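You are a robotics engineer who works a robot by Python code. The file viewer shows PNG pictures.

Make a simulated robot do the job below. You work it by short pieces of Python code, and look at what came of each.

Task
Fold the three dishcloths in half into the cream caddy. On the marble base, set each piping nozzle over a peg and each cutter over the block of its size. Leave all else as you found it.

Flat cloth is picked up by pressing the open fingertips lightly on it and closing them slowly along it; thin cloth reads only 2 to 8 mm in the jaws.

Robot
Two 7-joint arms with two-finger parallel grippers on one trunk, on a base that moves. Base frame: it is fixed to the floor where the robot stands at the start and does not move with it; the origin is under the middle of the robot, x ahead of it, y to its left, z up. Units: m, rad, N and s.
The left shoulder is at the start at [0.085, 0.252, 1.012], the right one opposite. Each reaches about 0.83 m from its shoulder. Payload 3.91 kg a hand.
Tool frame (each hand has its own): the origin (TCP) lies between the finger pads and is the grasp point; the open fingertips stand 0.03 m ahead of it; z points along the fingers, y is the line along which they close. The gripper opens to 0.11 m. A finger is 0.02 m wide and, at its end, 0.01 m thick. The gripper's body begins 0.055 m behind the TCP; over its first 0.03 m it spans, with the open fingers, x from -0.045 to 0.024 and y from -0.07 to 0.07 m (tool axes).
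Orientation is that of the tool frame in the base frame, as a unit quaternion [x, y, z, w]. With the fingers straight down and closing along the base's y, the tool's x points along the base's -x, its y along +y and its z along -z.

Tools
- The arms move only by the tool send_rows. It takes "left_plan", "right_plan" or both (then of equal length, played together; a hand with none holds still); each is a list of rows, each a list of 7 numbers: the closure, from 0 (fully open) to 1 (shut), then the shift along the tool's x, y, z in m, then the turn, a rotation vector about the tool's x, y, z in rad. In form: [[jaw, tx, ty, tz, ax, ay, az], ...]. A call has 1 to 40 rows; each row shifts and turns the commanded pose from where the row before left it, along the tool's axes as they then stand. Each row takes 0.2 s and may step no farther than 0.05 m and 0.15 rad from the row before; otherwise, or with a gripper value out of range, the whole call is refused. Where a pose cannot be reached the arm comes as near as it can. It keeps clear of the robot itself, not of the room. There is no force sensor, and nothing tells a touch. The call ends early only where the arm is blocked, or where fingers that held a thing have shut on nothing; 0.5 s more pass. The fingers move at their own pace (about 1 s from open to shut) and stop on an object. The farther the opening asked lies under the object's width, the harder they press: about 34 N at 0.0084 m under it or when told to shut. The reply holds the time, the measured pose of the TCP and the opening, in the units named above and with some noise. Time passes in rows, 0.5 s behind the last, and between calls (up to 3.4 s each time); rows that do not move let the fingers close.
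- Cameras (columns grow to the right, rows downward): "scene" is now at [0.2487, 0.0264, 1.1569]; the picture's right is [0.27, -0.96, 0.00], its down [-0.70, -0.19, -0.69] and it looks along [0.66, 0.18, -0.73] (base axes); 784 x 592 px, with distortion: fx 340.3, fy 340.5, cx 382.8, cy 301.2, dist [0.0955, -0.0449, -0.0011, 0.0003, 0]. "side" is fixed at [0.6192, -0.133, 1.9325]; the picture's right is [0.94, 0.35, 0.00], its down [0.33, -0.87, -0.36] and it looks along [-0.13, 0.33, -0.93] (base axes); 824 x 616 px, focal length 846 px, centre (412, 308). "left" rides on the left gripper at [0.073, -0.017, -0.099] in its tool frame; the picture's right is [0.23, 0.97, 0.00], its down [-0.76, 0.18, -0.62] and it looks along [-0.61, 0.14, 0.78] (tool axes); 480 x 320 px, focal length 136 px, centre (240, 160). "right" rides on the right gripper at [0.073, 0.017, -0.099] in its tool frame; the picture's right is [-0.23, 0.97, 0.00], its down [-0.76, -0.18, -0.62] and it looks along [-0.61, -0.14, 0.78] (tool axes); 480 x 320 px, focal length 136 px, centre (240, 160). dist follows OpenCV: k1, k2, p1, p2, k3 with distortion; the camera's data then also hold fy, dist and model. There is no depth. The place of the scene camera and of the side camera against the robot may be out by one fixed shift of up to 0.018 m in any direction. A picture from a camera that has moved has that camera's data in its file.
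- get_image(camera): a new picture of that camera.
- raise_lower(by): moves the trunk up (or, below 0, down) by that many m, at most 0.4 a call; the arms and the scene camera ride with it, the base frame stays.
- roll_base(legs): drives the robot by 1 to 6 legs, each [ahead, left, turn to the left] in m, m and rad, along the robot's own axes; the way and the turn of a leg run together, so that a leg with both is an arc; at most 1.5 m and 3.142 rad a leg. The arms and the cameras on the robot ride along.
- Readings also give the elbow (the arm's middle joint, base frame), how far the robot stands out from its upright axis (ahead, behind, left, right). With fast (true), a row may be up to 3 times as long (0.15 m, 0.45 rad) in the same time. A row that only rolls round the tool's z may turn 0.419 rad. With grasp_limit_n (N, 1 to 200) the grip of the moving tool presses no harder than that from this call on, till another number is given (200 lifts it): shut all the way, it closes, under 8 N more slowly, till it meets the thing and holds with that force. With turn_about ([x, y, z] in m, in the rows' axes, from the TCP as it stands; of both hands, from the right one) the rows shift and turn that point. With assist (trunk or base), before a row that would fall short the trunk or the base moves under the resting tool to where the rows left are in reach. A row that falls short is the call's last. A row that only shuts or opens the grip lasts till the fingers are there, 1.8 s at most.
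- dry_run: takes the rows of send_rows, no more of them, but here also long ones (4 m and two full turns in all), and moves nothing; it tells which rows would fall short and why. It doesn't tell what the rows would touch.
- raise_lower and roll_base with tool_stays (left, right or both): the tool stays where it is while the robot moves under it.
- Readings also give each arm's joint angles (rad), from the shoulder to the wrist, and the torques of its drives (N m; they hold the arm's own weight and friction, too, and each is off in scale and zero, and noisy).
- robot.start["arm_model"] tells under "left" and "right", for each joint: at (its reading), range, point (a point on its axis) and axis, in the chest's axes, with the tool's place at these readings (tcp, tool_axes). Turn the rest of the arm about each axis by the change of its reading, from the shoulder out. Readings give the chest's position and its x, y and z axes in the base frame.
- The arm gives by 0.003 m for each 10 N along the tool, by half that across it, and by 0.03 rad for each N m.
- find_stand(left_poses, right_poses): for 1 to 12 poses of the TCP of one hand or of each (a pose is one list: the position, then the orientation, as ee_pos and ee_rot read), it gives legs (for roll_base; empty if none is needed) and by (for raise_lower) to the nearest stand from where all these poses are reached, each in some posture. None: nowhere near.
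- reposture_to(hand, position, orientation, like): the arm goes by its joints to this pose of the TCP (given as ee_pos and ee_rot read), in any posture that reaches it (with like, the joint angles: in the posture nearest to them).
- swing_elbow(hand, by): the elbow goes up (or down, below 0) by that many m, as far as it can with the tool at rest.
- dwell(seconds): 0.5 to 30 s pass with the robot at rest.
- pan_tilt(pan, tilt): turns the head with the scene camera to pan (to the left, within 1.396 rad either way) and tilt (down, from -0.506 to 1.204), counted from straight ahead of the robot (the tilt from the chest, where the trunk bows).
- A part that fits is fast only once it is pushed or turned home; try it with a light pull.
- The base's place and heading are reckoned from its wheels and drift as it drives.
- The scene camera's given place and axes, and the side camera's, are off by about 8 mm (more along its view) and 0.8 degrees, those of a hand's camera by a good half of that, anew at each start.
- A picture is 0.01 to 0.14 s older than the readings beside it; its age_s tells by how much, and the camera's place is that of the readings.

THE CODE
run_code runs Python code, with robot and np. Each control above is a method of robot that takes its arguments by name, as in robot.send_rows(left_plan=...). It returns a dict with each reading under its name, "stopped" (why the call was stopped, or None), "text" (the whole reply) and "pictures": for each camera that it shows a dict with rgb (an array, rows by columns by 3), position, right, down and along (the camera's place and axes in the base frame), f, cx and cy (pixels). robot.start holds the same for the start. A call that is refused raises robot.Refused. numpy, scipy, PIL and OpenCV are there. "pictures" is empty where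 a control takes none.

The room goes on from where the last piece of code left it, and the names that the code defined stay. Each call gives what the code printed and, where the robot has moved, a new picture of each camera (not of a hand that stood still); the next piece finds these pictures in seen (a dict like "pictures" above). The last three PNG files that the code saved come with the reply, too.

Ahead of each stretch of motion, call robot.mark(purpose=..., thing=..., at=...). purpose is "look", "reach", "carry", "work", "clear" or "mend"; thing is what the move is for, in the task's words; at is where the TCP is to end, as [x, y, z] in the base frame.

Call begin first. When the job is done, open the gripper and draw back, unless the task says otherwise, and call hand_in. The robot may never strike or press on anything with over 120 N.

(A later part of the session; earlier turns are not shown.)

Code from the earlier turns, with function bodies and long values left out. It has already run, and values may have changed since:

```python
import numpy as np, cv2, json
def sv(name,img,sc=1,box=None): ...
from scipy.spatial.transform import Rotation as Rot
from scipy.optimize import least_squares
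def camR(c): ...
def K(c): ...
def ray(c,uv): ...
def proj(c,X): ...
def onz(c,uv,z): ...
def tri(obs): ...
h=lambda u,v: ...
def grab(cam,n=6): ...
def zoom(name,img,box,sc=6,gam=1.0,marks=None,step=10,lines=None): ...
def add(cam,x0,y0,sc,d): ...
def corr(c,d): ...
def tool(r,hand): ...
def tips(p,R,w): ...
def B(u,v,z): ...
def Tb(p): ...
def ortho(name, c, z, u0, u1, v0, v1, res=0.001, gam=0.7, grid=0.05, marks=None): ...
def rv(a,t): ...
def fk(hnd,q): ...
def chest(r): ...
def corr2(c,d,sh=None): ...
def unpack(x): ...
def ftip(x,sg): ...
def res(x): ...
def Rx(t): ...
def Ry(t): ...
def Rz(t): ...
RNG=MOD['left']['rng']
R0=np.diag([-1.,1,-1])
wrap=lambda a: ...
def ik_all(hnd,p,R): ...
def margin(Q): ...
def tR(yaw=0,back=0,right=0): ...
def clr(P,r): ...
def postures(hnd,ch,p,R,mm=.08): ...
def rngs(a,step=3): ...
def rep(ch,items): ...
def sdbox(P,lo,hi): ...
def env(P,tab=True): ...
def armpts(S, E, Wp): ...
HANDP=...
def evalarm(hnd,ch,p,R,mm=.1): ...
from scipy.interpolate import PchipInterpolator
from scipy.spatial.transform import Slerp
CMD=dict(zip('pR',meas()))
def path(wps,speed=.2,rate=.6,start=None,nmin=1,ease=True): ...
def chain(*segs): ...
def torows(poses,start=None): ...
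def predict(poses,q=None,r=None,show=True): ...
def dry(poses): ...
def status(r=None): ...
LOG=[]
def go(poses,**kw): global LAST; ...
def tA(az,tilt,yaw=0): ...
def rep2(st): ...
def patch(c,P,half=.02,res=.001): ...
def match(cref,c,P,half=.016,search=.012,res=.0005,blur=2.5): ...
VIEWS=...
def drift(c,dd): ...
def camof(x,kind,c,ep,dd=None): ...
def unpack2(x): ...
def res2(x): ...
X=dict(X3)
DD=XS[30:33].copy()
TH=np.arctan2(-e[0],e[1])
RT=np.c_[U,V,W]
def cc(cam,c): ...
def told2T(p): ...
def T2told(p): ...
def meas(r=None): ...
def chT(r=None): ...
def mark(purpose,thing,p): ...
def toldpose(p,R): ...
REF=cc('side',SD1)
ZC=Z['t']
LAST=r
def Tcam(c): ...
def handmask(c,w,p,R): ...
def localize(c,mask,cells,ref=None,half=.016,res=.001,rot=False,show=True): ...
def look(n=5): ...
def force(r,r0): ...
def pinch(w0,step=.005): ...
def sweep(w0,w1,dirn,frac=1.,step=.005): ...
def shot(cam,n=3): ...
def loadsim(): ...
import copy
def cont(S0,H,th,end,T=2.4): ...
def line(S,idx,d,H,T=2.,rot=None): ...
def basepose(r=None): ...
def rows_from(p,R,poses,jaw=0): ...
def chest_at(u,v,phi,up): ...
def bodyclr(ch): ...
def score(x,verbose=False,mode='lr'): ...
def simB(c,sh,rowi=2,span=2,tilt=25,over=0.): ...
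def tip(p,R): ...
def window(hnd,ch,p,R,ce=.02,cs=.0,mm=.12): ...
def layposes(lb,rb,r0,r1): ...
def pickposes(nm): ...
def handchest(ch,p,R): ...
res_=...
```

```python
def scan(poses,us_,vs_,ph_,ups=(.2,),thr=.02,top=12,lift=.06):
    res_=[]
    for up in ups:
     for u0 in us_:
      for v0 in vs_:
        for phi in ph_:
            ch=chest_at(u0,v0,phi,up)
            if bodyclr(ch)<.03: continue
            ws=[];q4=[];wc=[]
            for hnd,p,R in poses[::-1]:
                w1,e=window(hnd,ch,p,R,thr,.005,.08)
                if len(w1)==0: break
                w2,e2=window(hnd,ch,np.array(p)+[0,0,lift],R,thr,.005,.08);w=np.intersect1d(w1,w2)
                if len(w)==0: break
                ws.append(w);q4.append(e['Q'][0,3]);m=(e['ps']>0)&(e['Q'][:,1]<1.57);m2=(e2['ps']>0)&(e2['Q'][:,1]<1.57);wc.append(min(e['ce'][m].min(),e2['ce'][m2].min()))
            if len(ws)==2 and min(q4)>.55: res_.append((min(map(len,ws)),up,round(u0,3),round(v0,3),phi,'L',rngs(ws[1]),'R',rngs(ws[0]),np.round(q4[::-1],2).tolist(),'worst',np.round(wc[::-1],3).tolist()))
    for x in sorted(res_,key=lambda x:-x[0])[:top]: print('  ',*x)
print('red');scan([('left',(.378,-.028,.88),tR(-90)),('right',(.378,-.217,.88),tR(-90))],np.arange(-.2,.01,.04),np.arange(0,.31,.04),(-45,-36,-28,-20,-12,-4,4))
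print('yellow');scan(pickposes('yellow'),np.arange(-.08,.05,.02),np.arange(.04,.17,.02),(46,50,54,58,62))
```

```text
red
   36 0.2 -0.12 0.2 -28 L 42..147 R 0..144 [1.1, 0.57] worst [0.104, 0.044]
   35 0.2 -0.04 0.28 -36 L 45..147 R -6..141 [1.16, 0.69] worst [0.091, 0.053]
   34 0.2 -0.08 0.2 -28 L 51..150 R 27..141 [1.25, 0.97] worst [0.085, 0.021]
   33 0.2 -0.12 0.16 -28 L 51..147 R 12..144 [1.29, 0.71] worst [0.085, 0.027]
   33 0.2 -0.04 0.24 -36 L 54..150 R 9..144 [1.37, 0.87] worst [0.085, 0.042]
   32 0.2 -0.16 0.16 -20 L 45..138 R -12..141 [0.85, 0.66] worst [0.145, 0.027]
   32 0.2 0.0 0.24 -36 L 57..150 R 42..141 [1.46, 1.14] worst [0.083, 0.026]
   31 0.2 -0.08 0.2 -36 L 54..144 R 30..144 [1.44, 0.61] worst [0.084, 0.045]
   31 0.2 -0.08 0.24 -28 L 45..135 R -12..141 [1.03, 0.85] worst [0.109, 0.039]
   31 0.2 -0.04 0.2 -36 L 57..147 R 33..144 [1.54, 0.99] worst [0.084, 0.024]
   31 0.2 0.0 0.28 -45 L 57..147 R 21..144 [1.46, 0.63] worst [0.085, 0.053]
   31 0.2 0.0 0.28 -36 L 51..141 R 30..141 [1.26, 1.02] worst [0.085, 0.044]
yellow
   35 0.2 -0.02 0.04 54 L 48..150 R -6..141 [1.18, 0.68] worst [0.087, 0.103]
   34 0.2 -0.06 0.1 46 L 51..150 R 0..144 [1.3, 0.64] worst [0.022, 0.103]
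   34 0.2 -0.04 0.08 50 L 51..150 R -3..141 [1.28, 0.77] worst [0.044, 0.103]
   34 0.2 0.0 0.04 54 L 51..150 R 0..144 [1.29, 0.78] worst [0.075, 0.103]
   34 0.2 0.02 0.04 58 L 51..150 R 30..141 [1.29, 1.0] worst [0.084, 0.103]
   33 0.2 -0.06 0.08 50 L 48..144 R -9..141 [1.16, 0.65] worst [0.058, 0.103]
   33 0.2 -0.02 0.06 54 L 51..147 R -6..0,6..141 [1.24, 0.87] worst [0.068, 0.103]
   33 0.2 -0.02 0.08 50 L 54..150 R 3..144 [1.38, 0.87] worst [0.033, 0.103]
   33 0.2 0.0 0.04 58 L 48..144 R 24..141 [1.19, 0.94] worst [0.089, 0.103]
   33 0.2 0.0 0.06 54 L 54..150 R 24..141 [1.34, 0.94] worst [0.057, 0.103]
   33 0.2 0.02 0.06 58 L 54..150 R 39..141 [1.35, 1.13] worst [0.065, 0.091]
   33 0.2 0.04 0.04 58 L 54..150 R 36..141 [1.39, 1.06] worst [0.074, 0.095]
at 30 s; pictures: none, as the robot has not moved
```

```python
HS=('left','right')
def meas2(hnd,r=None):
    p,R=tool(r or LAST,hnd);return told2T(p),RT.T@Rz(DD[2])@R
def baseT(r=None):
    x,y,h=(r or LAST)['robot x, y, heading'];p=told2T([x,y,0]);return np.array([p[0],p[1],np.degrees(h+DD[2]-TH)])
def se2(b): 
    M=np.eye(4);M[:3,:3]=Rz(np.radians(b[2]));M[:2,3]=b[:2];return M
def leg(b0,b1):
    M=np.linalg.inv(se2(b0))@se2(b1);a=np.radians(b1[2]-b0[2]);k=1 if abs(a)<1e-6 else (a/2)/np.sin(a/2)
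    return [*map(float,k*(Rz(-a/2)@M[:3,3])[:2]),float(a)]
def along(b0,lg,t):
    a=lg[2]*t;k=1 if abs(a)<1e-6 else np.sin(a/2)/(a/2);d=Rz(np.radians(b0[2])+a/2)@np.array([lg[0],lg[1],0])*t*k
    return np.array([b0[0]+d[0],b0[1]+d[1],b0[2]+np.degrees(a)])
def chrel(r=None):
    cp,cR=chT(r);M=np.linalg.inv(se2(baseT(r)));return M[:3,:3]@cp+M[:3,3],M[:3,:3]@cR
CHR=chrel()
def ch_of(b): M=se2(b);return M[:3,:3]@CHR[0]+M[:3,3],M[:3,:3]@CHR[1]
HSPH=np.array([[0,0,.015],[0,0,-.02],[0,-.04,-.075],[0,.04,-.075],[0,0,-.08],[-.025,0,-.09],[0,0,-.135],[.078,0,-.11]]);HR=np.array([.018,.025,.034,.034,.034,.028,.04,.028])
def armstate(hnd,q,ch):
    p,R,P,_=fk(hnd,q);p=ch[0]+ch[1]@p;R=ch[1]@R;Pw=P@ch[1].T+ch[0];pts,rr=armpts(Pw[1],Pw[3],Pw[5]);pts=pts[0]
    hs=HSPH.copy();hs[-1,1]=-.017 if hnd=='left' else .017
    return dict(p=p,R=R,E=Pw[3],ce=(env(pts)-rr).min(),ch=env(p+HANDP@R.T,False).min(),cs=(sdbox((pts-ch[0])@ch[1],[-.125,-.175,-.35],[.125,.175,.09])-rr).min(),S=np.r_[pts,p+hs@R.T],r=np.r_[rr,HR],m=margin(np.array(q)),q=np.array(q))
class Sim:
    def __init__(S,r=None):
        r=r or LAST;S.q={h:np.array(r[h+'_joint angles']) for h in HS};S.b=baseT(r);S.log=[]
    def rec(S,err=0):
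        ch=ch_of(S.b);a={h:armstate(h,S.q[h],ch) for h in HS};L,R=a['left'],a['right']
        a['gap']=(np.linalg.norm(L['S'][:,None]-R['S'][None],axis=2)-L['r'][:,None]-R['r'][None]).min();a['body']=bodyclr(ch);a['err']=err;S.log.append(a)
    def rep(S,nm):
        lg=S.log;o=nm+': gap %.3f body %.3f err %.3f'%(min(a['gap'] for a in lg),min(a['body'] for a in lg),max(a['err'] for a in lg))
        for h in HS:
            Q=np.array([a[h]['q'] for a in lg]);mm=np.minimum(Q-RNG[:,0],RNG[:,1]-Q).min(0)
            o+='\n   %s arm %.3f hand %.3f chest %.3f lim %.2f(j%d) minz %.3f | p %s E %s q %s'%(h[0],min(a[h]['ce'] for a in lg),min(a[h]['ch'] for a in lg),min(a[h]['cs'] for a in lg),mm.min(),mm.argmin()+1,min(a[h]['p'][2] for a in lg),lg[-1][h]['p'].round(3),lg[-1][h]['E'].round(2),Q[-1].round(2))
        if nm: print(o)
        S.last=lg;S.log=[];return S
    def roll(S,b1,nm='roll'):
        b0=S.b.copy();lg=leg(b0,b1)
        for t in np.linspace(0,1,21): S.b=along(b0,lg,t);S.rec()
        return S.rep(nm)
    def joints(S,h,q1,nm='reposture'):
        q0=S.q[h].copy()
        for t in np.linspace(0,1,31): S.q[h]=q0+(np.array(q1)-q0)*t;S.rec()
        return S.rep(nm)
    def rows(S,plan,nm='rows'):
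        cp,cR=ch_of(S.b)
        for i in range(len(next(iter(plan.values())))):
            err=0
            for h,poses in plan.items():
                p,R=poses[i][:2];pc=cR.T@(p-cp);Rc=cR.T@R;q=S.q[h]
                for it in range(15):
                    pp,RR,P,Ax=fk(h,q);e=np.r_[pc-pp,Rot.from_matrix(Rc@RR.T).as_rotvec()]
                    if np.abs(e).max()<1e-4:break
                    J=np.r_[np.cross(Ax,pp-P).T,Ax.T];dq=J.T@np.linalg.solve(J@J.T+1e-5*np.eye(6),e);q=q+dq*min(1,.1/np.abs(dq).max())
                S.q[h]=q;err=max(err,np.abs(e).max())
            S.rec(err)
        return S.rep(nm)
    def pose(S,h):
        a=armstate(h,S.q[h],ch_of(S.b));return a['p'],a['R']
def postures_at(h,b,p,R,psi):
    e=evalarm(h,ch_of(b),p,R,.05);out=[]
    for sg in(1,-1):
        m=np.where((e['Q'][:,1]<1.57)&(e['Q'][:,5]*sg>0))[0]
        if len(m): i=m[np.abs(np.degrees(e['ps'][m])-psi).argmin()];out.append(e['Q'][i])
    return out
print(baseT(),CHR)
PR=np.array([-.10,.20,-28.]);PC=np.array([.075,.165,39.])
S=Sim().roll(PR)
for z in (.96,1.02):
  for psi in (60,85):
    for q in postures_at('right',PR,(.378,-.217,z),tR(-90),psi):
        S2=copy.deepcopy(S);S2.joints('right',q,'z %.2f psi %d'%(z,psi))
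```

```text
[-3.68051943e-02 -1.53492175e-03 -2.98721386e+01] (array([ 1.35278034e-02, -6.15251204e-04,  1.22390000e+00]), array([[ 9.57941353e-01, -8.47599220e-04,  2.86938917e-01],
       [ 7.51447119e-04,  1.00000429e+00,  1.67838482e-04],
       [-2.86900000e-01,  0.00000000e+00,  9.58000000e-01]]))
roll: gap 0.592 body 0.108 err 0.000
   l arm -0.017 hand 0.261 chest 0.128 lim 0.18(j4) minz 0.907 | p [0.306 0.289 0.907] E [0.3  0.6  1.12] q [ 1.17  1.13 -1.24  2.33  1.15 -1.54  1.66]
   r arm 0.168 hand 0.158 chest 0.139 lim 0.01(j6) minz 1.233 | p [-0.133 -0.275  1.233] E [-0.41 -0.29  1.28] q [ 1.47  1.89 -0.46  2.3  -0.94  2.   -2.52]
z 0.96 psi 60: gap 0.346 body 0.108 err 0.000
   l arm -0.017 hand 0.261 chest 0.128 lim 0.18(j4) minz 0.907 | p [0.306 0.289 0.907] E [0.3  0.6  1.12] q [ 1.17  1.13 -1.24  2.33  1.15 -1.54  1.66]
   r arm -0.102 hand -0.088 chest 0.042 lim 0.01(j6) minz 0.960 | p [ 0.378 -0.217  0.96 ] E [ 0.07 -0.22  1.12] q [ 1.51  0.2  -1.01  0.93 -2.14  1.72 -1.47]
z 0.96 psi 60: gap 0.345 body 0.108 err 0.000
   l arm -0.017 hand 0.261 chest 0.128 lim 0.18(j4) minz 0.907 | p [0.306 0.289 0.907] E [0.3  0.6  1.12] q [ 1.17  1.13 -1.24  2.33  1.15 -1.54  1.66]
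   r arm -0.102 hand -0.162 chest 0.042 lim 0.01(j6) minz 0.960 | p [ 0.378 -0.217  0.96 ] E [ 0.07 -0.22  1.12] q [ 1.51  0.2  -1.01  0.93  1.   -1.72  1.67]
z 0.96 psi 85: gap 0.346 body 0.108 err 0.000
   l arm -0.017 hand 0.261 chest 0.128 lim 0.18(j4) minz 0.907 | p [0.306 0.289 0.907] E [0.3  0.6  1.12] q [ 1.17  1.13 -1.24  2.33  1.15 -1.54  1.66]
   r arm -0.100 hand -0.073 chest 0.047 lim 0.01(j6) minz 0.960 | p [ 0.378 -0.217  0.96 ] E [ 0.07 -0.24  1.16] q [ 1.68  0.26 -1.43  0.93 -1.76  1.54 -1.4 ]
z 0.96 psi 85: gap 0.345 body 0.108 err 0.000
   l arm -0.017 hand 0.261 chest 0.128 lim 0.18(j4) minz 0.907 | p [0.306 0.289 0.907] E [0.3  0.6  1.12] q [ 1.17  1.13 -1.24  2.33  1.15 -1.54  1.66]
   r arm -0.100 hand -0.145 chest 0.047 lim 0.01(j6) minz 0.960 | p [ 0.378 -0.217  0.96 ] E [ 0.07 -0.24  1.16] q [ 1.68  0.26 -1.43  0.93  1.38 -1.54  1.75]
z 1.02 psi 60: gap 0.361 body 0.108 err 0.000
   l arm -0.017 hand 0.261 chest 0.128 lim 0.18(j4) minz 0.907 | p [0.306 0.289 0.907] E [0.3  0.6  1.12] q [ 1.17  1.13 -1.24  2.33  1.15 -1.54  1.66]
   r arm -0.098 hand -0.083 chest 0.043 lim 0.01(j6) minz 1.020 | p [ 0.378 -0.217  1.02 ] E [ 0.08 -0.23  1.15] q [ 1.6   0.21 -0.99  0.96 -2.1   1.82 -1.45]
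z 1.02 psi 60: gap 0.361 body 0.108 err 0.000
   l arm -0.017 hand 0.261 chest 0.128 lim 0.18(j4) minz 0.907 | p [0.306 0.289 0.907] E [0.3  0.6  1.12] q [ 1.17  1.13 -1.24  2.33  1.15 -1.54  1.66]
   r arm -0.098 hand -0.157 chest 0.043 lim 0.01(j6) minz 1.020 | p [ 0.378 -0.217  1.02 ] E [ 0.08 -0.23  1.15] q [ 1.6   0.21 -0.99  0.96  1.05 -1.82  1.7 ]
z 1.02 psi 85: gap 0.361 body 0.108 err 0.000
   l arm -0.017 hand 0.261 chest 0.128 lim 0.18(j4) minz 0.907 | p [0.306 0.289 0.907] E [0.3  0.6  1.12] q [ 1.17  1.13 -1.24  2.33  1.15 -1.54  1.66]
   r arm -0.097 hand -0.069 chest 0.049 lim 0.01(j6) minz 1.020 | p [ 0.378 -0.217  1.02 ] E [ 0.07 -0.25  1.19] q [ 1.78  0.27 -1.41  0.96 -1.72  1.64 -1.38]
z 1.02 psi 85: gap 0.361 body 0.108 err 0.000
   l arm -0.017 hand 0.261 chest 0.128 lim 0.18(j4) minz 0.907 | p [0.306 0.289 0.907] E [0.3  0.6  1.12] q [ 1.17  1.13 -1.24  2.33  1.15 -1.54  1.66]
   r arm -0.097 hand -0.145 chest 0.049 lim 0.01(j6) minz 1.020 | p [ 0.378 -0.217  1.02 ] E [ 0.07 -0.25  1.19] q [ 1.78  0.27 -1.41  0.96  1.42 -1.64  1.76]
at 30 s; pictures: none, as the robot has not moved
```

```python
CM={h:(*meas2(h),LAST[h+'_width']) for h in HS};CM['left']=(CMD['p'].copy(),CMD['R'].copy(),CMD['w'])
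def path2(wps,start=None,speed=.2,rate=.6,nmin=1,ease=True):
    """wps: {hand:[(p,R,w),...]} with equally many points; shared timing"""
    st=start or CM;hs=list(wps);Wp={h:[st[h]]+[(np.array(p,float),R,w) for p,R,w in wps[h]] for h in hs}
    d=np.max([[max(np.linalg.norm(b[0]-a[0])/speed,Rot.from_matrix(a[1].T@b[1]).magnitude()/rate,1e-3) for a,b in zip(Wp[h],Wp[h][1:])] for h in hs],0)
    tt=np.r_[0,np.cumsum(d)];F={h:(PchipInterpolator(tt,np.array([w[0] for w in Wp[h]])),Slerp(tt,Rot.from_matrix([w[1] for w in Wp[h]])),PchipInterpolator(tt,[w[2] for w in Wp[h]])) for h in hs}
    n=max(nmin,int(np.ceil(tt[-1]/.2))+(1 if ease and tt[-1]>.3 else 0))
    while True:
        wt=np.ones(n)
        if ease and n>=3: wt[0]=.55;wt[-1]=.4
        ts=np.minimum(np.cumsum(wt)/wt.sum()*tt[-1],tt[-1]);out={h:[(F[h][0](t),F[h][1](t).as_matrix(),float(F[h][2](t))) for t in ts] for h in hs}
        if all(np.linalg.norm(b[0]-a[0])<.0495 and Rot.from_matrix(a[1].T@b[1]).magnitude()<.148 for h in hs for a,b in zip([st[h]]+out[h],out[h])): return out
        n+=1
def cat(*pl): return {h:sum([p[h] for p in pl],[]) for h in pl[0]}
def ends(pl,st=None): return {**(st or CM),**{h:pl[h][-1] for h in pl}}
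def chain2(*segs,start=None):
    out=[];st=start or CM
    for wps,kw in segs: out.append(path2(wps,start=st,**kw));st=ends(out[-1],st)
    return cat(*out)
def rebase(pose,b_from,b_to):
    M=se2(b_to)@np.linalg.inv(se2(b_from));return (M[:3,:3]@pose[0]+M[:3,3],M[:3,:3]@pose[1],*pose[2:])
def rebpl(pl,b0,b1): return {h:[rebase(x,b0,b1) for x in pl[h]] for h in pl}
def dry2(pl,b=None,show=True):
    if b is not None: pl=rebpl(pl,b,baseT())
    n=len(next(iter(pl.values())));ix=np.unique(np.round(np.linspace(0,n-1,min(n,40))).astype(int))
    t=robot.dry_run(**{h+'_plan':torows([pl[h][i] for i in ix],CM[h]) for h in pl})['text']
    if show: print(len(ix),'rows:',t[:420])
    return t
def status2(hs=HS):
    r=LAST;print('t',r['time_s'],'stopped',r['stopped'],'base',baseT().round(3),'chest z',r['chest position'][2])
    for h in hs:
        p,R=meas2(h);print(' ',h,'p',p.round(4),'err',((p-CM[h][0])*1e3).round(1),Rot.from_matrix(R@CM[h][1].T).as_rotvec().round(3),'w',r[h+'_width'],'q',r[h+'_joint angles'],'E',told2T(r[h+'_elbow']).round(3))
def go2(pl,**kw):
    global LAST
    n=len(next(iter(pl.values())))
    for i in range(0,n,40):
        r=robot.send_rows(**{h+'_plan':torows(pl[h][i:i+40],CM[h]) for h in pl},**kw);LAST=r;LOG.append(r)
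        for h in pl: CM[h]=pl[h][min(i+40,n)-1]
        if r['stopped']:
            print(r['text']);status2()
            for h in pl: CM[h]=(*meas2(h),CM[h][2])
            raise RuntimeError('stopped')
    status2(list(pl));return r
def roll_stay(S,b1,h):
    b0=S.b.copy();lg=leg(b0,b1);ps=S.pose(h);keep=[]
    for t in np.linspace(0,1,21): S.b=along(b0,lg,t);S.rows({h:[ps]},'');keep+=S.last
    S.log=keep;return S.rep('roll, %s stays'%h)
S=Sim();roll_stay(S,PR,'left')
st={'left':CM['left'],'right':rebase(CM['right'],baseT(),PR)}
W0=.085
app=path2({'left':[((.372,.06,.95),tR(-15),W0),((.376,.03,.97),tR(-50),W0),((.378,-.028,.95),tR(-90),W0)],
           'right':[((.0,-.235,1.13),tR(-40),W0),((.2,-.19,1.02),tR(-70),W0),((.378,-.217,.95),tR(-90),W0)]},start=st)
S.rows(app,'approach');dry2(app,PR)
```

```text
roll, left stays: gap 0.521 body 0.108 err 0.000
   l arm 0.171 hand 0.332 chest 0.069 lim 0.18(j4) minz 0.907 | p [0.372 0.074 0.907] E [0.35 0.38 1.08] q [ 1.38  0.46 -1.28  1.64  1.14 -1.66  1.57]
   r arm 0.168 hand 0.158 chest 0.139 lim 0.01(j6) minz 1.233 | p [-0.133 -0.275  1.233] E [-0.41 -0.29  1.28] q [ 1.47  1.89 -0.46  2.3  -0.94  2.   -2.52]
approach: gap 0.033 body 0.108 err 0.000
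   l arm 0.180 hand 0.244 chest 0.037 lim 0.29(j6) minz 0.914 | p [ 0.378 -0.028  0.95 ] E [0.34 0.28 1.14] q [ 1.6   0.17 -1.4   1.26  1.29 -1.61 -0.02]
   r arm 0.025 hand 0.055 chest 0.042 lim -0.05(j6) minz 0.950 | p [ 0.378 -0.217  0.95 ] E [ 0.07 -0.22  1.12] q [ 1.5   0.2  -1.02  0.92 -2.14  1.7  -1.47]
17 rows: right hand would fall short: row 13, 14, 15, 16, 17 (row 13: joint 1, 2 at its end (1 is at the shoulder); short by 0.005 m and 0.0 rad; another posture of the arm reaches the last pose; with assist the robot looks for a place from which the rows are in reach)
at 30 s; pictures: scene, side
```

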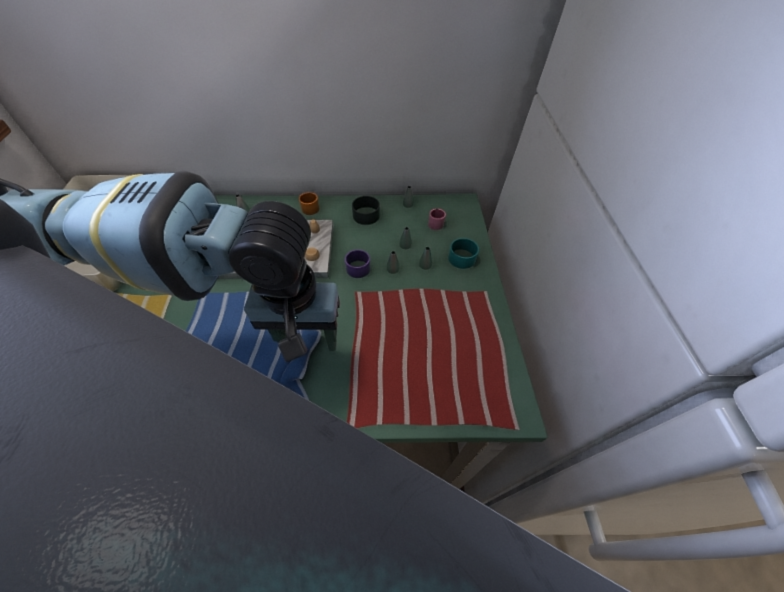

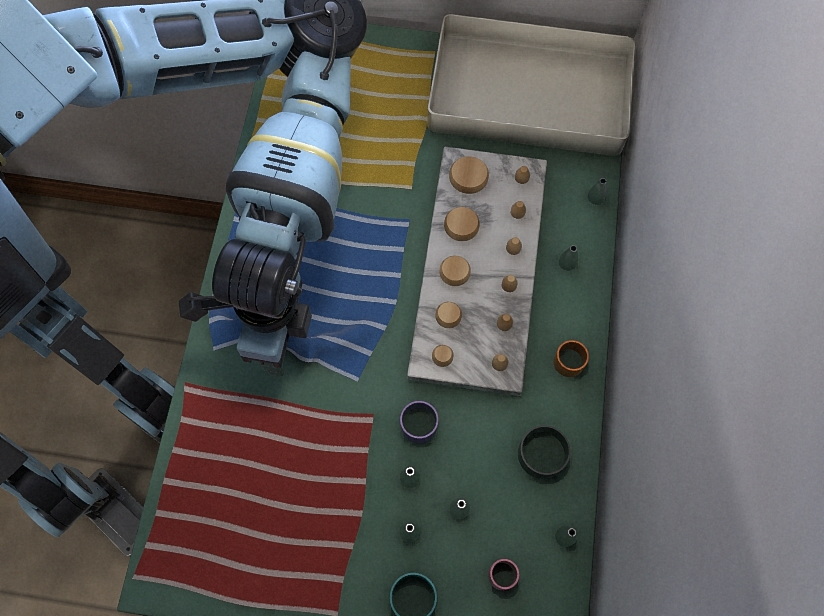

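```python
def dryw(wps,b=None):
    if b is not None: wps=rebpl(wps,b,baseT())
    return robot.dry_run(**{h+'_plan':torows(wps[h],CM[h]) for h in wps})['text']
print(st['right'][0],Rot.from_matrix(st['right'][1]@R0.T).as_euler('ZYX',degrees=True))
end=[((.378,-.217,.95),tR(-90),W0)]
mk=lambda l:[(np.array(p,float),R,w) for p,R,w in l]
cands={'down first':[((-.11,-.27,1.05),tR(-35),W0),((.0,-.22,.97),tR(-50),W0),((.2,-.19,.96),tR(-70),W0)],
'down tilt':[((-.09,-.28,1.1),tA(-45,25,15),W0),((.02,-.24,1.0),tA(-35,25,-10),W0),((.2,-.19,.97),tA(-25,15,-45),W0)],
'down tilt2':[((-.07,-.30,1.15),tA(-60,35,30),W0),((.03,-.24,1.02),tA(-40,35,0),W0),((.22,-.19,.98),tA(-25,20,-45),W0)]}
for k,w in cands.items():
    pl=path2({'right':mk(w+end)},start=st);S=Sim();roll_stay(S,PR,'left') if 0 else None;S.b=PR.copy();S.q['left']=np.array([1.38,.46,-1.28,1.64,1.14,-1.66,1.57]);S.rows(pl,k);dry2(pl,PR)
```

```text
[-0.13329449 -0.27479416  1.2326    ] [-2.82408750e+01 -1.13162103e-01  1.78677240e-02]
down first: gap 0.123 body 0.108 err 0.000
   l arm 0.176 hand 0.334 chest 0.070 lim 0.35(j6) minz 0.906 | p [0.375 0.077 0.906] E [0.35 0.38 1.08] q [ 1.38  0.46 -1.28  1.64  1.14 -1.66  1.57]
   r arm 0.017 hand 0.055 chest 0.045 lim -0.04(j4) minz 0.950 | p [ 0.378 -0.217  0.95 ] E [ 0.07 -0.23  1.14] q [ 1.58  0.24 -1.23  0.92 -1.95  1.62 -1.43]
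19 rows: right hand would fall short: row 4, 5, 6, 7, 8, 9 (row 4: joint 4 at its end (1 is at the shoulder); short by 0.02 m and 0.017 rad; another posture of the arm reaches the last pose; with assist the robot looks for a place from which the rows are in reach)
down tilt: gap 0.119 body 0.108 err 0.000
   l arm 0.176 hand 0.334 chest 0.070 lim 0.35(j6) minz 0.906 | p [0.375 0.077 0.906] E [0.35 0.38 1.08] q [ 1.38  0.46 -1.28  1.64  1.14 -1.66  1.57]
   r arm 0.020 hand 0.055 chest 0.046 lim -0.20(j4) minz 0.950 | p [ 0.378 -0.217  0.95 ] E [ 0.07 -0.24  1.14] q [ 1.61  0.24 -1.3   0.92 -1.89  1.59 -1.42]
18 rows: right hand would fall short: row 3, 4, 5, 6, 7, 8, 9, 10, 11, 12, 13, 14, 15 (row 3: joint 4 at its end (1 is at the shoulder); short by 0.031 m and 0.105 rad; another posture of the arm reaches the last pose; with assist the robot looks for a place from which the rows are in reach)
down tilt2: gap 0.119 body 0.108 err 0.000
   l arm 0.176 hand 0.334 chest 0.070 lim 0.35(j6) minz 0.906 | p [0.375 0.077 0.906] E [0.35 0.38 1.08] q [ 1.38  0.46 -1.28  1.64  1.14 -1.66  1.57]
   r arm 0.026 hand 0.055 chest 0.044 lim -0.25(j4) minz 0.950 | p [ 0.378 -0.217  0.95 ] E [ 0.07 -0.23  1.13] q [ 1.54  0.22 -1.14  0.92 -2.04  1.66 -1.45]
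20 rows: right hand would fall short: row 4, 5, 6, 7, 8, 9, 10, 11, 12 (row 4: joint 4 at its end (1 is at the shoulder); short by 0.01 m and 0.052 rad; another posture of the arm reaches the last pose; with assist the robot looks for a place from which the rows are in reach)
at 30 s; pictures: scene, side
```

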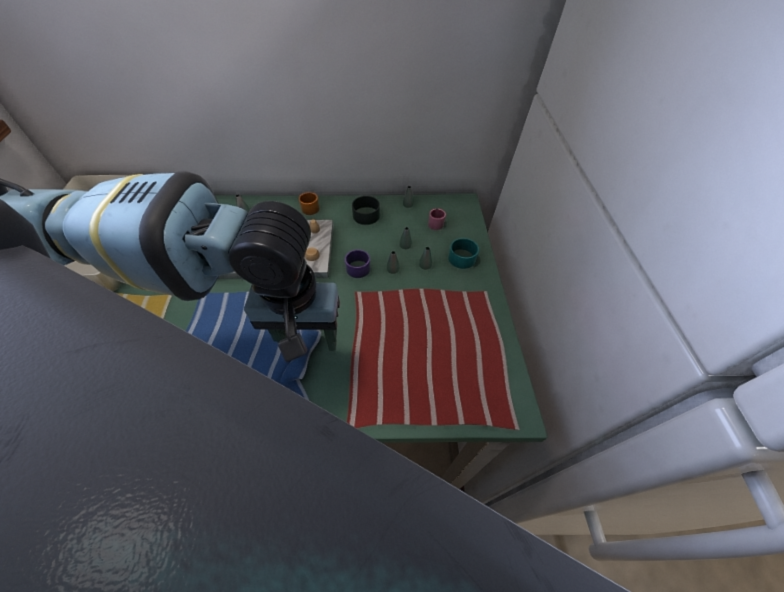

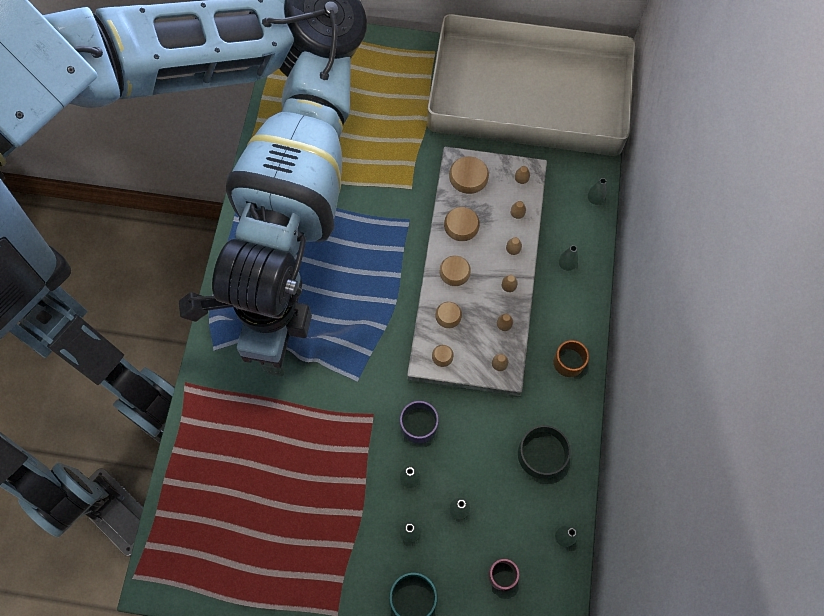

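```python
wR=mk([((-.085,-.30,1.09),tR(-35),W0),((.01,-.235,.97),tR(-50),W0),((.2,-.17,.955),tR(-70),W0)]+end)
wL=mk([((.372,.074,.95),tR(-15),W0),((.374,.06,.97),tR(-40),W0),((.376,.02,.97),tR(-70),W0),((.378,-.028,.95),tR(-90),W0)])
app=path2({'left':wL,'right':wR},start=st);S=Sim();roll_stay(S,PR,'left');S.rows(app,'approach');dry2(app,PR)
def pair(c,yaw,tilt,lb,rb,d=.195,w=0.):
    """tips of both hands: centre c; yaw of the line (0: left hand near, right far along u)"""
    Rz_=Rz(np.radians(yaw));out={}
    for h,sg,bk in(('left',-1,lb),('right',1,rb)):
        R=Rz_@tR(0,bk,tilt);out[h]=(tip(np.array(c)+Rz_@np.array([sg*d/2,0,0]),R),R,w)
    return out
def seq(*prs): return {h:[p[h] for p in prs] for h in HS}
def rebp(pr,b0,b1): return {h:rebase(pr[h],b0,b1) for h in pr}
for lb,rb,t0,t1 in((12,22,42,27),(15,20,35,25),(10,15,35,25)):
    pk=pair((.378,-.1225,.85),-90,0,0,0)
    lay=seq(pair((.648,.56,1.03),0,t0,lb,rb),pair((.648,.585,.955),0,t0,lb,rb),pair((.648,.54,.91),0,(t0+t1)/2,lb,rb),pair((.648,.495,.867),0,t1,lb,rb))
    pre=cat({'left':wL,'right':wR},seq(pk,pair((.378,-.1225,1.0),-88,8,3,5)))
    full=cat(pre,rebpl(lay,PC,PR));print(lb,rb,t0,t1,dryw(full,PR)[:600])
```

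```text
roll, left stays: gap 0.521 body 0.108 err 0.000
   l arm 0.171 hand 0.332 chest 0.069 lim 0.18(j4) minz 0.907 | p [0.372 0.074 0.907] E [0.35 0.38 1.08] q [ 1.38  0.46 -1.28  1.64  1.14 -1.66  1.57]
   r arm 0.168 hand 0.158 chest 0.139 lim 0.01(j6) minz 1.233 | p [-0.133 -0.275  1.233] E [-0.41 -0.29  1.28] q [ 1.47  1.89 -0.46  2.3  -0.94  2.   -2.52]
approach: gap 0.028 body 0.108 err 0.000
   l arm 0.178 hand 0.244 chest 0.037 lim 0.28(j6) minz 0.915 | p [ 0.378 -0.028  0.95 ] E [0.34 0.28 1.14] q [ 1.6   0.17 -1.4   1.26  1.28 -1.61 -0.02]
   r arm 0.029 hand 0.055 chest 0.044 lim 0.07(j4) minz 0.950 | p [ 0.378 -0.217  0.95 ] E [ 0.07 -0.23  1.13] q [ 1.56  0.23 -1.16  0.92 -2.01  1.64 -1.44]
19 rows: every row is in reach
12 22 42 27 every row is in reach
15 20 35 25 every row is in reach
10 15 35 25 every row is in reach
at 30 s; pictures: scene, side
```

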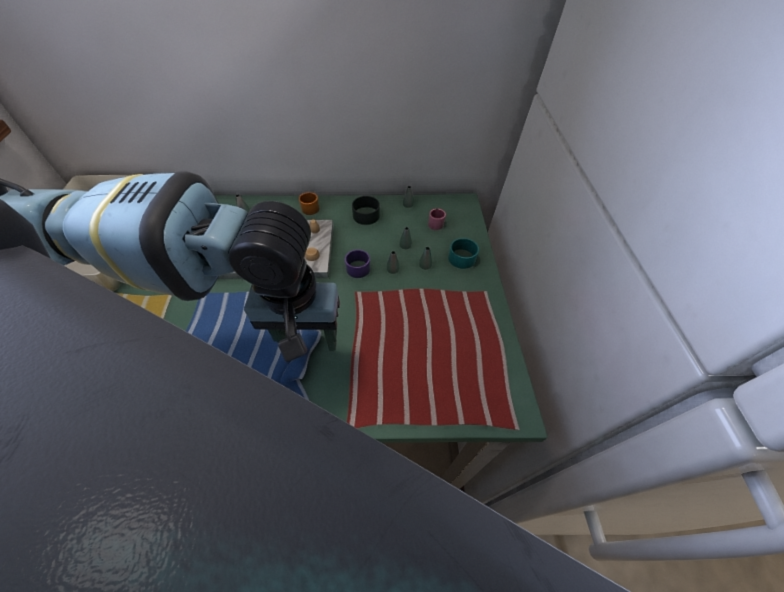

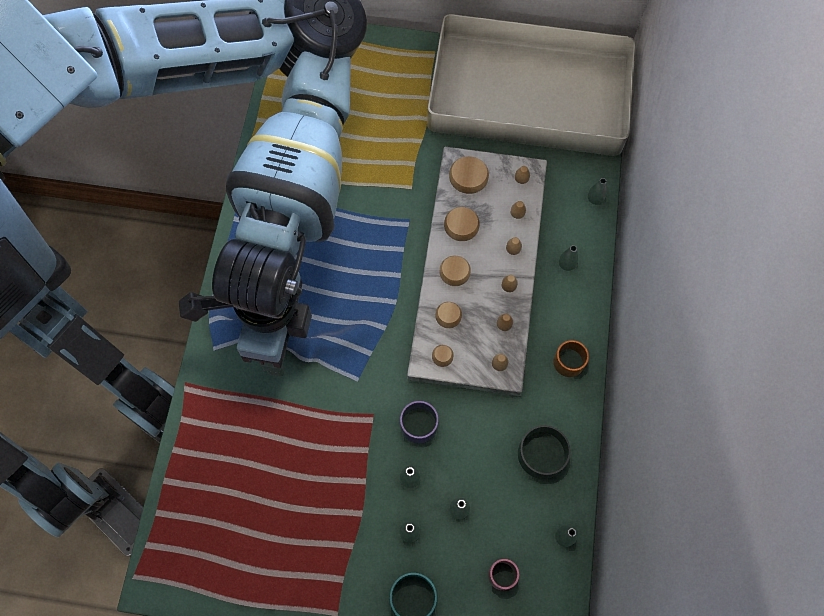

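```python
cS2=cc('scene',S2);o=Tb(cS2['position']);print(o)
for nm,uv in dict(gapback=(538,93),gapmid=(620,228),gapfront=(706,374),doorcorner=(755,465),side_bottom=(490,222),door_low=(520,520)).items():
    d=Tb(ray(cS2,uv));print(nm,[(o+d*(vv-o[1])/d[1]).round(3).tolist() for vv in(-.31,-.32,-.33)])
S3=copy.deepcopy(S);stp={h:app[h][-1] for h in HS}
pk=pair((.378,-.1225,.85),-90,0,0,0);pl=path2(seq(pk),start=stp);S3.rows(pl,'down');stp=ends(pl,stp)
PCs=np.array([.075,.165,39.])
carry=pair((.60,.47,1.035),-5,30,10,15)
print({h:rebase(carry[h],PC,PR)[0].round(3) for h in HS})
pl=path2(seq(pair((.378,-.1225,.97),-90,5,0,0),rebp(carry,PC,PR)),start=stp);S3.rows(pl,'lift')
S4=copy.deepcopy(S3);S4.roll(PC,'roll direct')
stp=rebp(ends(pl,stp),PR,PC)
lay=seq(pair((.648,.56,1.02),0,38,12,18),pair((.648,.585,.955),0,38,12,18),pair((.648,.54,.91),0,32,12,18),pair((.648,.495,.867),0,26,12,18))
pl=path2(lay,start=stp);S4.rows(pl,'lay')
```

```text
Traceback (most recent call last):
  File "code25", line 7, in cc
    return drift(camof(XS,cam,c,0),DD)
                 ~~~~~^^^^^^^^^^^^
  File "code24", line 18, in camof
    c=corr2(c,x[0:6],x[18:21]) if kind=='scene' else corr2(c,x[12:18])
      ~~~~~^^^^^^^^^^^^^^^^^^^
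  File "code11", line 9, in corr2
    c=corr(c,d)
  File "code5", line 34, in corr
    c=dict(c); R=Rot.from_rotvec(d[3:]@camR(c)).as_matrix()   # d in camera axes
TypeError: 'Sim' object is not iterable
at 30 s; pictures: none, as the robot has not moved
```

```python
cS2=cc('scene',VIEWS['s2'][1]);o=Tb(cS2['position']);print(o)
for nm,uv in dict(gapback=(538,93),gapmid=(620,228),gapfront=(706,374),doorcorner=(755,465),side_bottom=(490,222),door_low=(520,520)).items():
    d=Tb(ray(cS2,uv));print(nm,[(o+d*(vv-o[1])/d[1]).round(3).tolist() for vv in(-.31,-.32,-.33)])
Sa=copy.deepcopy(S);stp={h:app[h][-1] for h in HS}
pk=pair((.378,-.1225,.85),-90,0,0,0);pl=path2(seq(pk),start=stp);Sa.rows(pl,'down');stp=ends(pl,stp)
carry=pair((.60,.47,1.035),-5,30,10,15)
print({h:rebase(carry[h],PC,PR)[0].round(3) for h in HS})
pl=path2(seq(pair((.378,-.1225,.97),-90,5,0,0),rebp(carry,PC,PR)),start=stp);Sa.rows(pl,'lift')
Sb=copy.deepcopy(Sa);Sb.roll(PC,'roll direct')
stp=rebp(ends(pl,stp),PR,PC)
lay=seq(pair((.648,.56,1.02),0,38,12,18),pair((.648,.585,.955),0,38,12,18),pair((.648,.54,.91),0,32,12,18),pair((.648,.495,.867),0,26,12,18))
pl=path2(lay,start=stp);Sb.rows(pl,'lay')
```

```text
[ 0.10682549 -0.04571153  1.36101449]
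gapback [[0.72, -0.31, 1.094], [0.744, -0.32, 1.084], [0.767, -0.33, 1.074]]
gapmid [[0.395, -0.31, 1.096], [0.406, -0.32, 1.086], [0.417, -0.33, 1.076]]
gapfront [[0.226, -0.31, 1.092], [0.231, -0.32, 1.082], [0.235, -0.33, 1.071]]
doorcorner [[0.158, -0.31, 1.088], [0.16, -0.32, 1.078], [0.162, -0.33, 1.068]]
side_bottom [[0.738, -0.31, 0.811], [0.762, -0.32, 0.791], [0.785, -0.33, 0.77]]
door_low [[0.164, -0.31, 0.564], [0.166, -0.32, 0.534], [0.168, -0.33, 0.504]]
down: gap 0.036 body 0.108 err 0.000
   l arm 0.165 hand 0.245 chest 0.035 lim 0.43(j6) minz 0.880 | p [ 0.378 -0.025  0.88 ] E [0.33 0.28 1.1 ] q [ 1.5   0.15 -1.45  1.19  1.22 -1.49 -0.06]
   r arm 0.038 hand 0.052 chest 0.039 lim 0.40(j6) minz 0.880 | p [ 0.378 -0.22   0.88 ] E [ 0.07 -0.21  1.1 ] q [ 1.48  0.18 -1.2   0.79 -2.05  1.51 -1.51]
{'left': array([ 0.34 , -0.071,  1.061]), 'right': array([ 0.4  , -0.254,  1.06 ])}
lift: gap 0.025 body 0.108 err 0.000
   l arm 0.188 hand 0.198 chest 0.018 lim 0.19(j6) minz 0.906 | p [ 0.34  -0.071  1.061] E [0.33 0.23 1.2 ] q [ 1.81  0.01 -1.5   1.48  0.99 -1.81  0.57]
   r arm -0.006 hand 0.020 chest 0.044 lim 0.35(j6) minz 0.906 | p [ 0.4   -0.254  1.06 ] E [ 0.01 -0.3   1.14] q [ 1.56  0.51 -1.08  1.42 -2.16  1.34 -1.51]
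roll direct: gap 0.026 body 0.026 err 0.000
   l arm 0.011 hand 0.139 chest 0.018 lim 0.19(j6) minz 1.061 | p [0.496 0.464 1.061] E [0.22 0.57 1.2 ] q [ 1.81  0.01 -1.5   1.48  0.99 -1.81  0.57]
   r arm -0.015 hand 0.020 chest 0.076 lim 0.67(j6) minz 1.060 | p [0.688 0.448 1.06 ] E [0.58 0.07 1.14] q [ 1.56  0.51 -1.08  1.42 -2.16  1.34 -1.51]
lay: gap 0.025 body 0.026 err 0.000
   l arm 0.013 hand 0.029 chest 0.004 lim 0.23(j6) minz 0.893 | p [0.544 0.482 0.893] E [0.23 0.52 1.12] q [ 1.56 -0.12 -1.63  1.04  0.82 -1.45  0.54]
   r arm 0.080 hand 0.025 chest 0.027 lim 0.47(j2) minz 0.893 | p [0.736 0.482 0.893] E [0.53 0.13 1.09] q [ 1.43  0.27 -1.16  0.83 -2.22  0.97 -1.85]
at 30 s; pictures: none, as the robot has not moved
```

```python
def env(P,tab=True):
    u,v,z=P[...,0],P[...,1],P[...,2]
    d=[np.where(z>1.04,.635,.653)-v,.808-u,sdbox(P,[-.5,.612,1.022],[.75,.7,1.05]),sdbox(P,[.16,-.9,0],[.8,-.32,1.8]),sdbox(P,[.11,-.365,.55],[.17,-.341,1.6])]
    if tab: d+=[sdbox(P,[.237,-.285,.81],[.8,.62,.85]),sdbox(P,[.51,-.25,.81],[.8,.62,.90])]
    return np.min(d,0)
def worst(lg): return [min(min(a[h]['ce'],a[h]['ch']) for a in lg) for h in HS]+[min(a['gap'] for a in lg),min(min(a[h]['m'] for a in lg) for h in HS),max(a['err'] for a in lg)]
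stp0={h:pk[h] for h in HS};Sd=copy.deepcopy(S);Sd.rows(path2(seq(pk),start={h:app[h][-1] for h in HS}),'')
PM=np.array([-.06,.14,25.])
for c,yaw,tl,lb,rb in [((.625,.53),0,25,8,12),((.62,.55),0,25,5,10),((.63,.54),-5,20,5,10),((.63,.55),0,32,8,12),((.635,.52),-5,20,5,10)]:
    carry=pair((*c,1.035),yaw,tl,lb,rb);Sa=copy.deepcopy(Sd)
    pl=path2(seq(pair((.378,-.1225,.95),-90,3,0,0),rebp(carry,PC,PR)),start=stp0);Sa.rows(pl,'');w1=worst(Sa.last)
    Sa.roll(PM,'');w2=worst(Sa.last);Sa.roll(PC,'');w3=worst(Sa.last)
    print(c,yaw,tl,lb,rb,'at PR',[rebase(carry[h],PC,PR)[0][:2].round(3).tolist() for h in HS],np.round([w1,w2,w3],3).tolist(),Sa.q['left'].round(2),Sa.q['right'].round(2))
```

```text
(0.625, 0.53) 0 25 8 12 at PR [[0.4, -0.075], [0.475, -0.253]] [[0.186, 0.017, 0.025, 0.259, 0.0], [0.083, 0.017, 0.027, 0.261, 0.0], [0.012, 0.057, 0.027, 0.261, 0.0]] [ 1.82  0.   -1.46  1.23  1.04 -1.75  0.44] [ 1.71  0.2  -1.09  0.79 -2.05  1.3  -1.9 ]
(0.62, 0.55) 0 25 5 10 at PR [[0.417, -0.064], [0.492, -0.241]] [[0.185, 0.022, 0.024, 0.242, 0.0], [0.081, 0.027, 0.025, 0.245, 0.0], [0.01, 0.059, 0.025, 0.245, 0.0]] [ 1.83  0.01 -1.46  1.17  1.06 -1.76  0.39] [ 1.75  0.09 -1.07  0.6  -2.02  1.27 -1.99]
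(0.63, 0.54) -5 20 5 10 at PR [[0.421, -0.072], [0.481, -0.255]] [[0.185, 0.017, 0.025, 0.29, 0.0], [0.079, 0.017, 0.025, 0.302, 0.0], [0.008, 0.051, 0.025, 0.302, 0.0]] [ 1.82  0.02 -1.42  1.12  1.11 -1.71  0.27] [ 1.78  0.07 -1.11  0.52 -2.04  1.34 -1.94]
(0.63, 0.55) 0 32 8 12 at PR [[0.417, -0.073], [0.493, -0.251]] [[0.182, 0.015, 0.026, 0.253, 0.0], [0.089, 0.015, 0.027, 0.26, 0.0], [0.017, 0.052, 0.027, 0.26, 0.0]] [ 1.83 -0.01 -1.52  1.2   0.96 -1.75  0.43] [ 1.67  0.2  -1.05  0.78 -2.04  1.18 -1.91]
(0.635, 0.52) -5 20 5 10 at PR [[0.405, -0.085], [0.464, -0.268]] [[0.181, 0.004, 0.025, 0.286, 0.0], [0.092, 0.004, 0.025, 0.293, 0.0], [0.02, 0.046, 0.025, 0.293, 0.0]] [ 1.82 -0.02 -1.43  1.11  1.11 -1.71  0.3 ] [ 1.75  0.17 -1.1   0.69 -2.04  1.37 -1.88]
at 30 s; pictures: none, as the robot has not moved
```

```python
def env(P,tab=True):
    u,v,z=P[...,0],P[...,1],P[...,2]
    d=[.65-v,sdbox(P,[.6,.635,1.04],[.75,.7,2.]),.808-u,sdbox(P,[-.5,.612,1.022],[.75,.7,1.05]),sdbox(P,[.16,-.9,0],[.8,-.32,1.8]),sdbox(P,[.11,-.365,.55],[.17,-.341,1.6])]
    if tab: d+=[sdbox(P,[.237,-.285,.81],[.8,.62,.85]),sdbox(P,[.51,-.25,.81],[.8,.62,.90])]
    return np.min(d,0)
PR=np.array([-.10,.208,-28.])
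mark('reach','red dishcloth',(.378,-.028,.88))
lg=leg(baseT(),PR);print(lg)
r=robot.roll_base(legs=[lg],tool_stays='left');LAST=r
for h in HS: CM[h]=(*meas2(h),CM[h][2])
status2()
```

```text
[-0.15669254092274137, 0.15280764486226286, 0.03267498221142897]
t 35.5 stopped None base [ -0.099   0.203 -28.039] chest z 1.2234
  left p [0.3753 0.0697 0.9073] err [0. 0. 0.] [0. 0. 0.] w 0.0637 q [1.4, 0.433, -1.293, 1.614, 1.155, -1.655, 1.574] E [0.356 0.378 1.084]
  right p [-0.1308 -0.2698  1.2323] err [0. 0. 0.] [0. 0. 0.] w 0.1101 q [1.471, 1.894, -0.457, 2.299, -0.942, 2.002, -2.519] E [-0.403 -0.279  1.278]
at 36 s; pictures: scene, right, left, side
```

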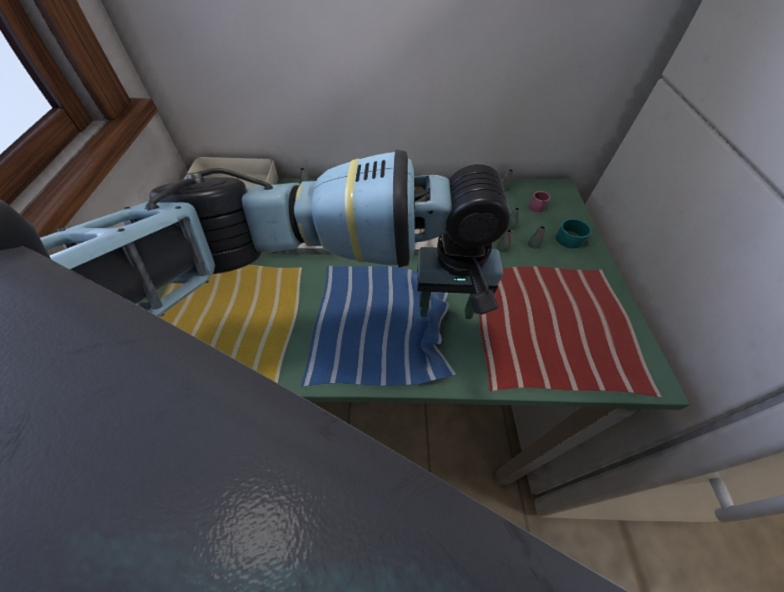

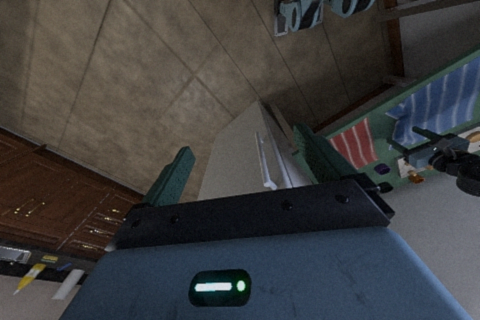

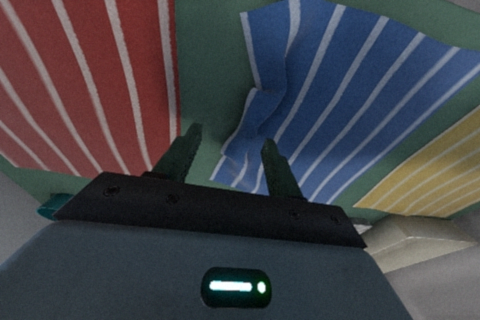

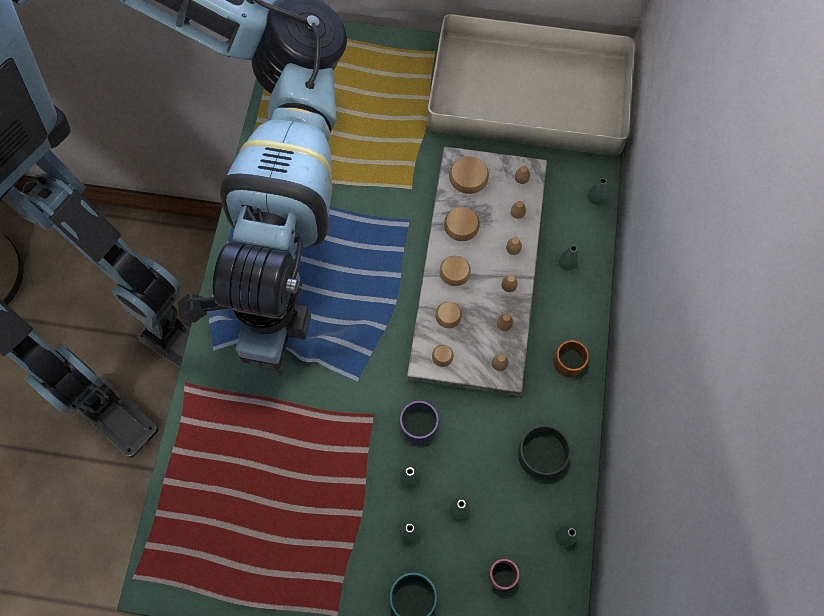

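```python
def rereg(keys=None,search=.02,apply=True,c=None,ref=None,thr=.9):
    global DD
    c=c or shot('scene',4);P=[];D=[];ks=[]
    for k,p in X.items():
        if (keys is None and k[0] in 'tm') or (keys and k in keys):
            d,q=match(ref or REF,c,p,search=search)
            if q>thr: P.append(Tb(p)[:2]);D.append(d);ks.append(k)
    P=np.array(P);D=np.array(D);c0=P.mean(0)
    f=lambda x:((P+D-c0)@Rz(x[2])[:2,:2].T+c0+x[:2]-P).ravel()*1e3
    so=least_squares(f,np.zeros(3),loss='cauchy',f_scale=.7);x=so.x
    print('n',len(P),'shift mm',(x[:2]*1e3).round(1),'at',c0.round(2),'turn deg %.2f'%np.degrees(x[2]),'median res %.2f'%np.median(np.abs(so.fun)),ks if len(ks)<10 else '')
    if apply: shiftworld(np.r_[x[:2],0],x[2],np.r_[c0,0])
def shiftworld(d,a,c0):
    """the robot really stands at Rz(a)(p-c0)+c0+d of where I had it (table axes)"""
    global DD
    t=RT@(Rz(a)@(RT.T@np.r_[DD[:2],0]-c0)+c0+d);DD=np.r_[t[:2],DD[2]+a]
    for h in HS: p,R,w=CM[h];CM[h]=(Rz(a)@(p-c0)+c0+d,Rz(a)@R,w)
rereg();rereg(apply=False);print(baseT(),DD)
ortho('a.png',shot('side'),ZC,.22,.54,-.28,.04,.0003,grid=.02)
```

```text
n 19 shift mm [-1.6  2.9] at [0.4  0.07] turn deg 0.01 median res 0.25 
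n 19 shift mm [ 0. -0.] at [0.4  0.07] turn deg -0.00 median res 0.25 
[ -0.10075793   0.20614956 -28.02756298] [-0.00169605  0.00162388 -0.00893095]
at 36 s; pictures: a.png
```

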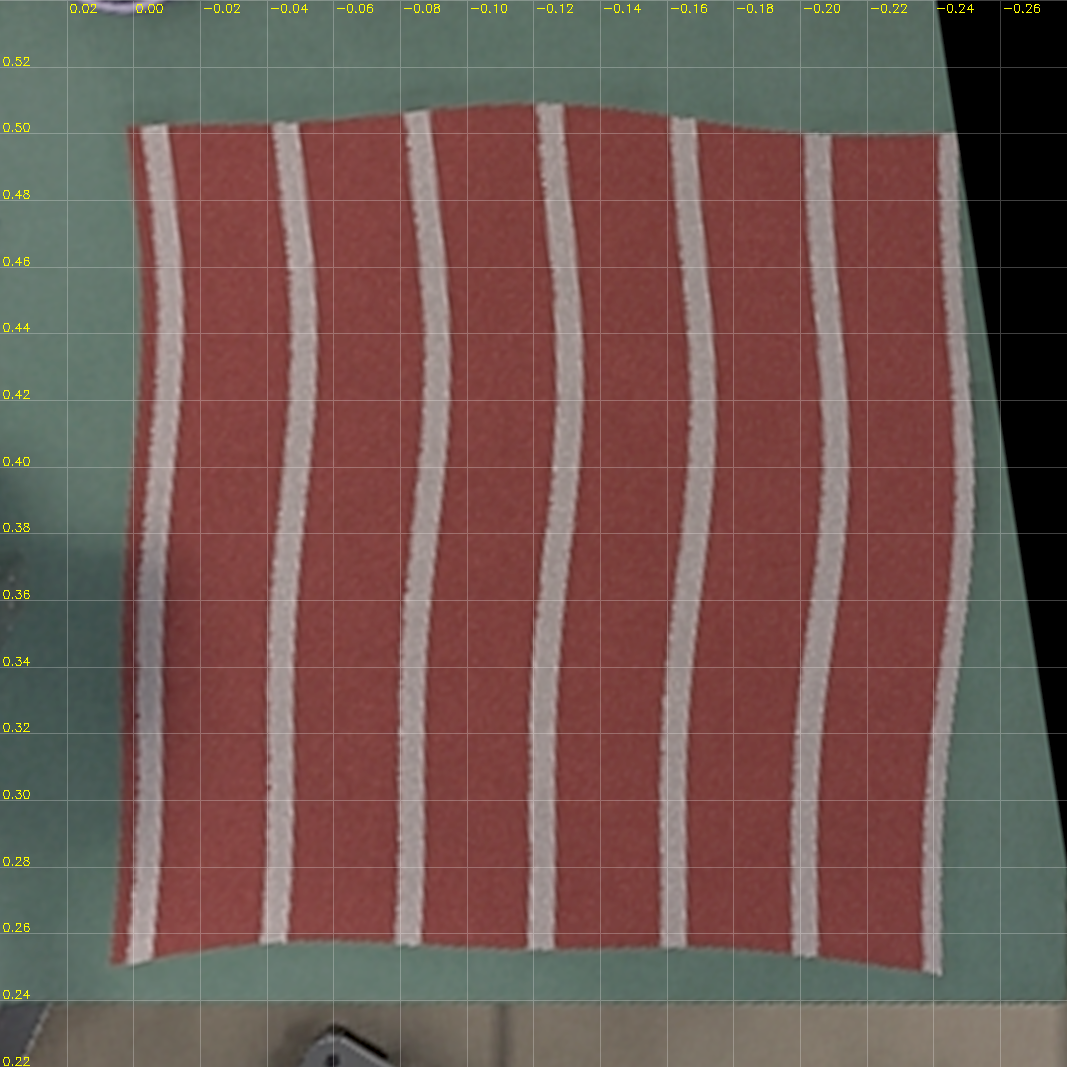

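```python
W0=.08
wR=mk([((-.082,-.295,1.09),tR(-35),.1),((.012,-.228,.97),tR(-50),.09),((.2,-.165,.955),tR(-70),W0),((.376,-.22,.935),tR(-91),W0)])
wL=mk([((.374,.07,.94),tR(-15),W0),((.375,.06,.955),tR(-40),W0),((.377,.02,.955),tR(-70),W0),((.38,-.026,.935),tR(-91),W0)])
app=path2({'left':wL,'right':wR},speed=.2);Sim().rows(app,'approach');t=dry2(app)
if t.startswith('every'):
    mark('reach','red dishcloth',(.38,-.028,.88));go2(app)
```

```text
approach: gap 0.032 body 0.117 err 0.000
   l arm 0.180 hand 0.246 chest 0.035 lim 0.32(j6) minz 0.913 | p [ 0.38  -0.026  0.935] E [0.34 0.28 1.13] q [ 1.59  0.15 -1.42  1.22  1.28 -1.57 -0.05]
   r arm 0.032 hand 0.052 chest 0.044 lim 0.08(j4) minz 0.935 | p [ 0.376 -0.22   0.935] E [ 0.07 -0.22  1.12] q [ 1.54  0.23 -1.16  0.89 -2.03  1.62 -1.46]
19 rows: every row is in reach
t 39.8 stopped None base [ -0.101   0.206 -28.028] chest z 1.2234
  left p [ 0.3795 -0.0255  0.9352] err [-0.5  0.5  0.2] [-0.001  0.004 -0.001] w 0.0806 q [1.583, 0.152, -1.412, 1.227, 1.276, -1.581, -0.047] E [0.343 0.281 1.13 ]
  right p [ 0.3745 -0.2196  0.9355] err [-1.5  0.4  0.5] [ 0.004 -0.002 -0.001] w 0.08 q [1.541, 0.243, -1.178, 0.913, -2.004, 1.614, -1.445] E [ 0.066 -0.226  1.124]
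at 40 s; pictures: scene, right, left, side
```

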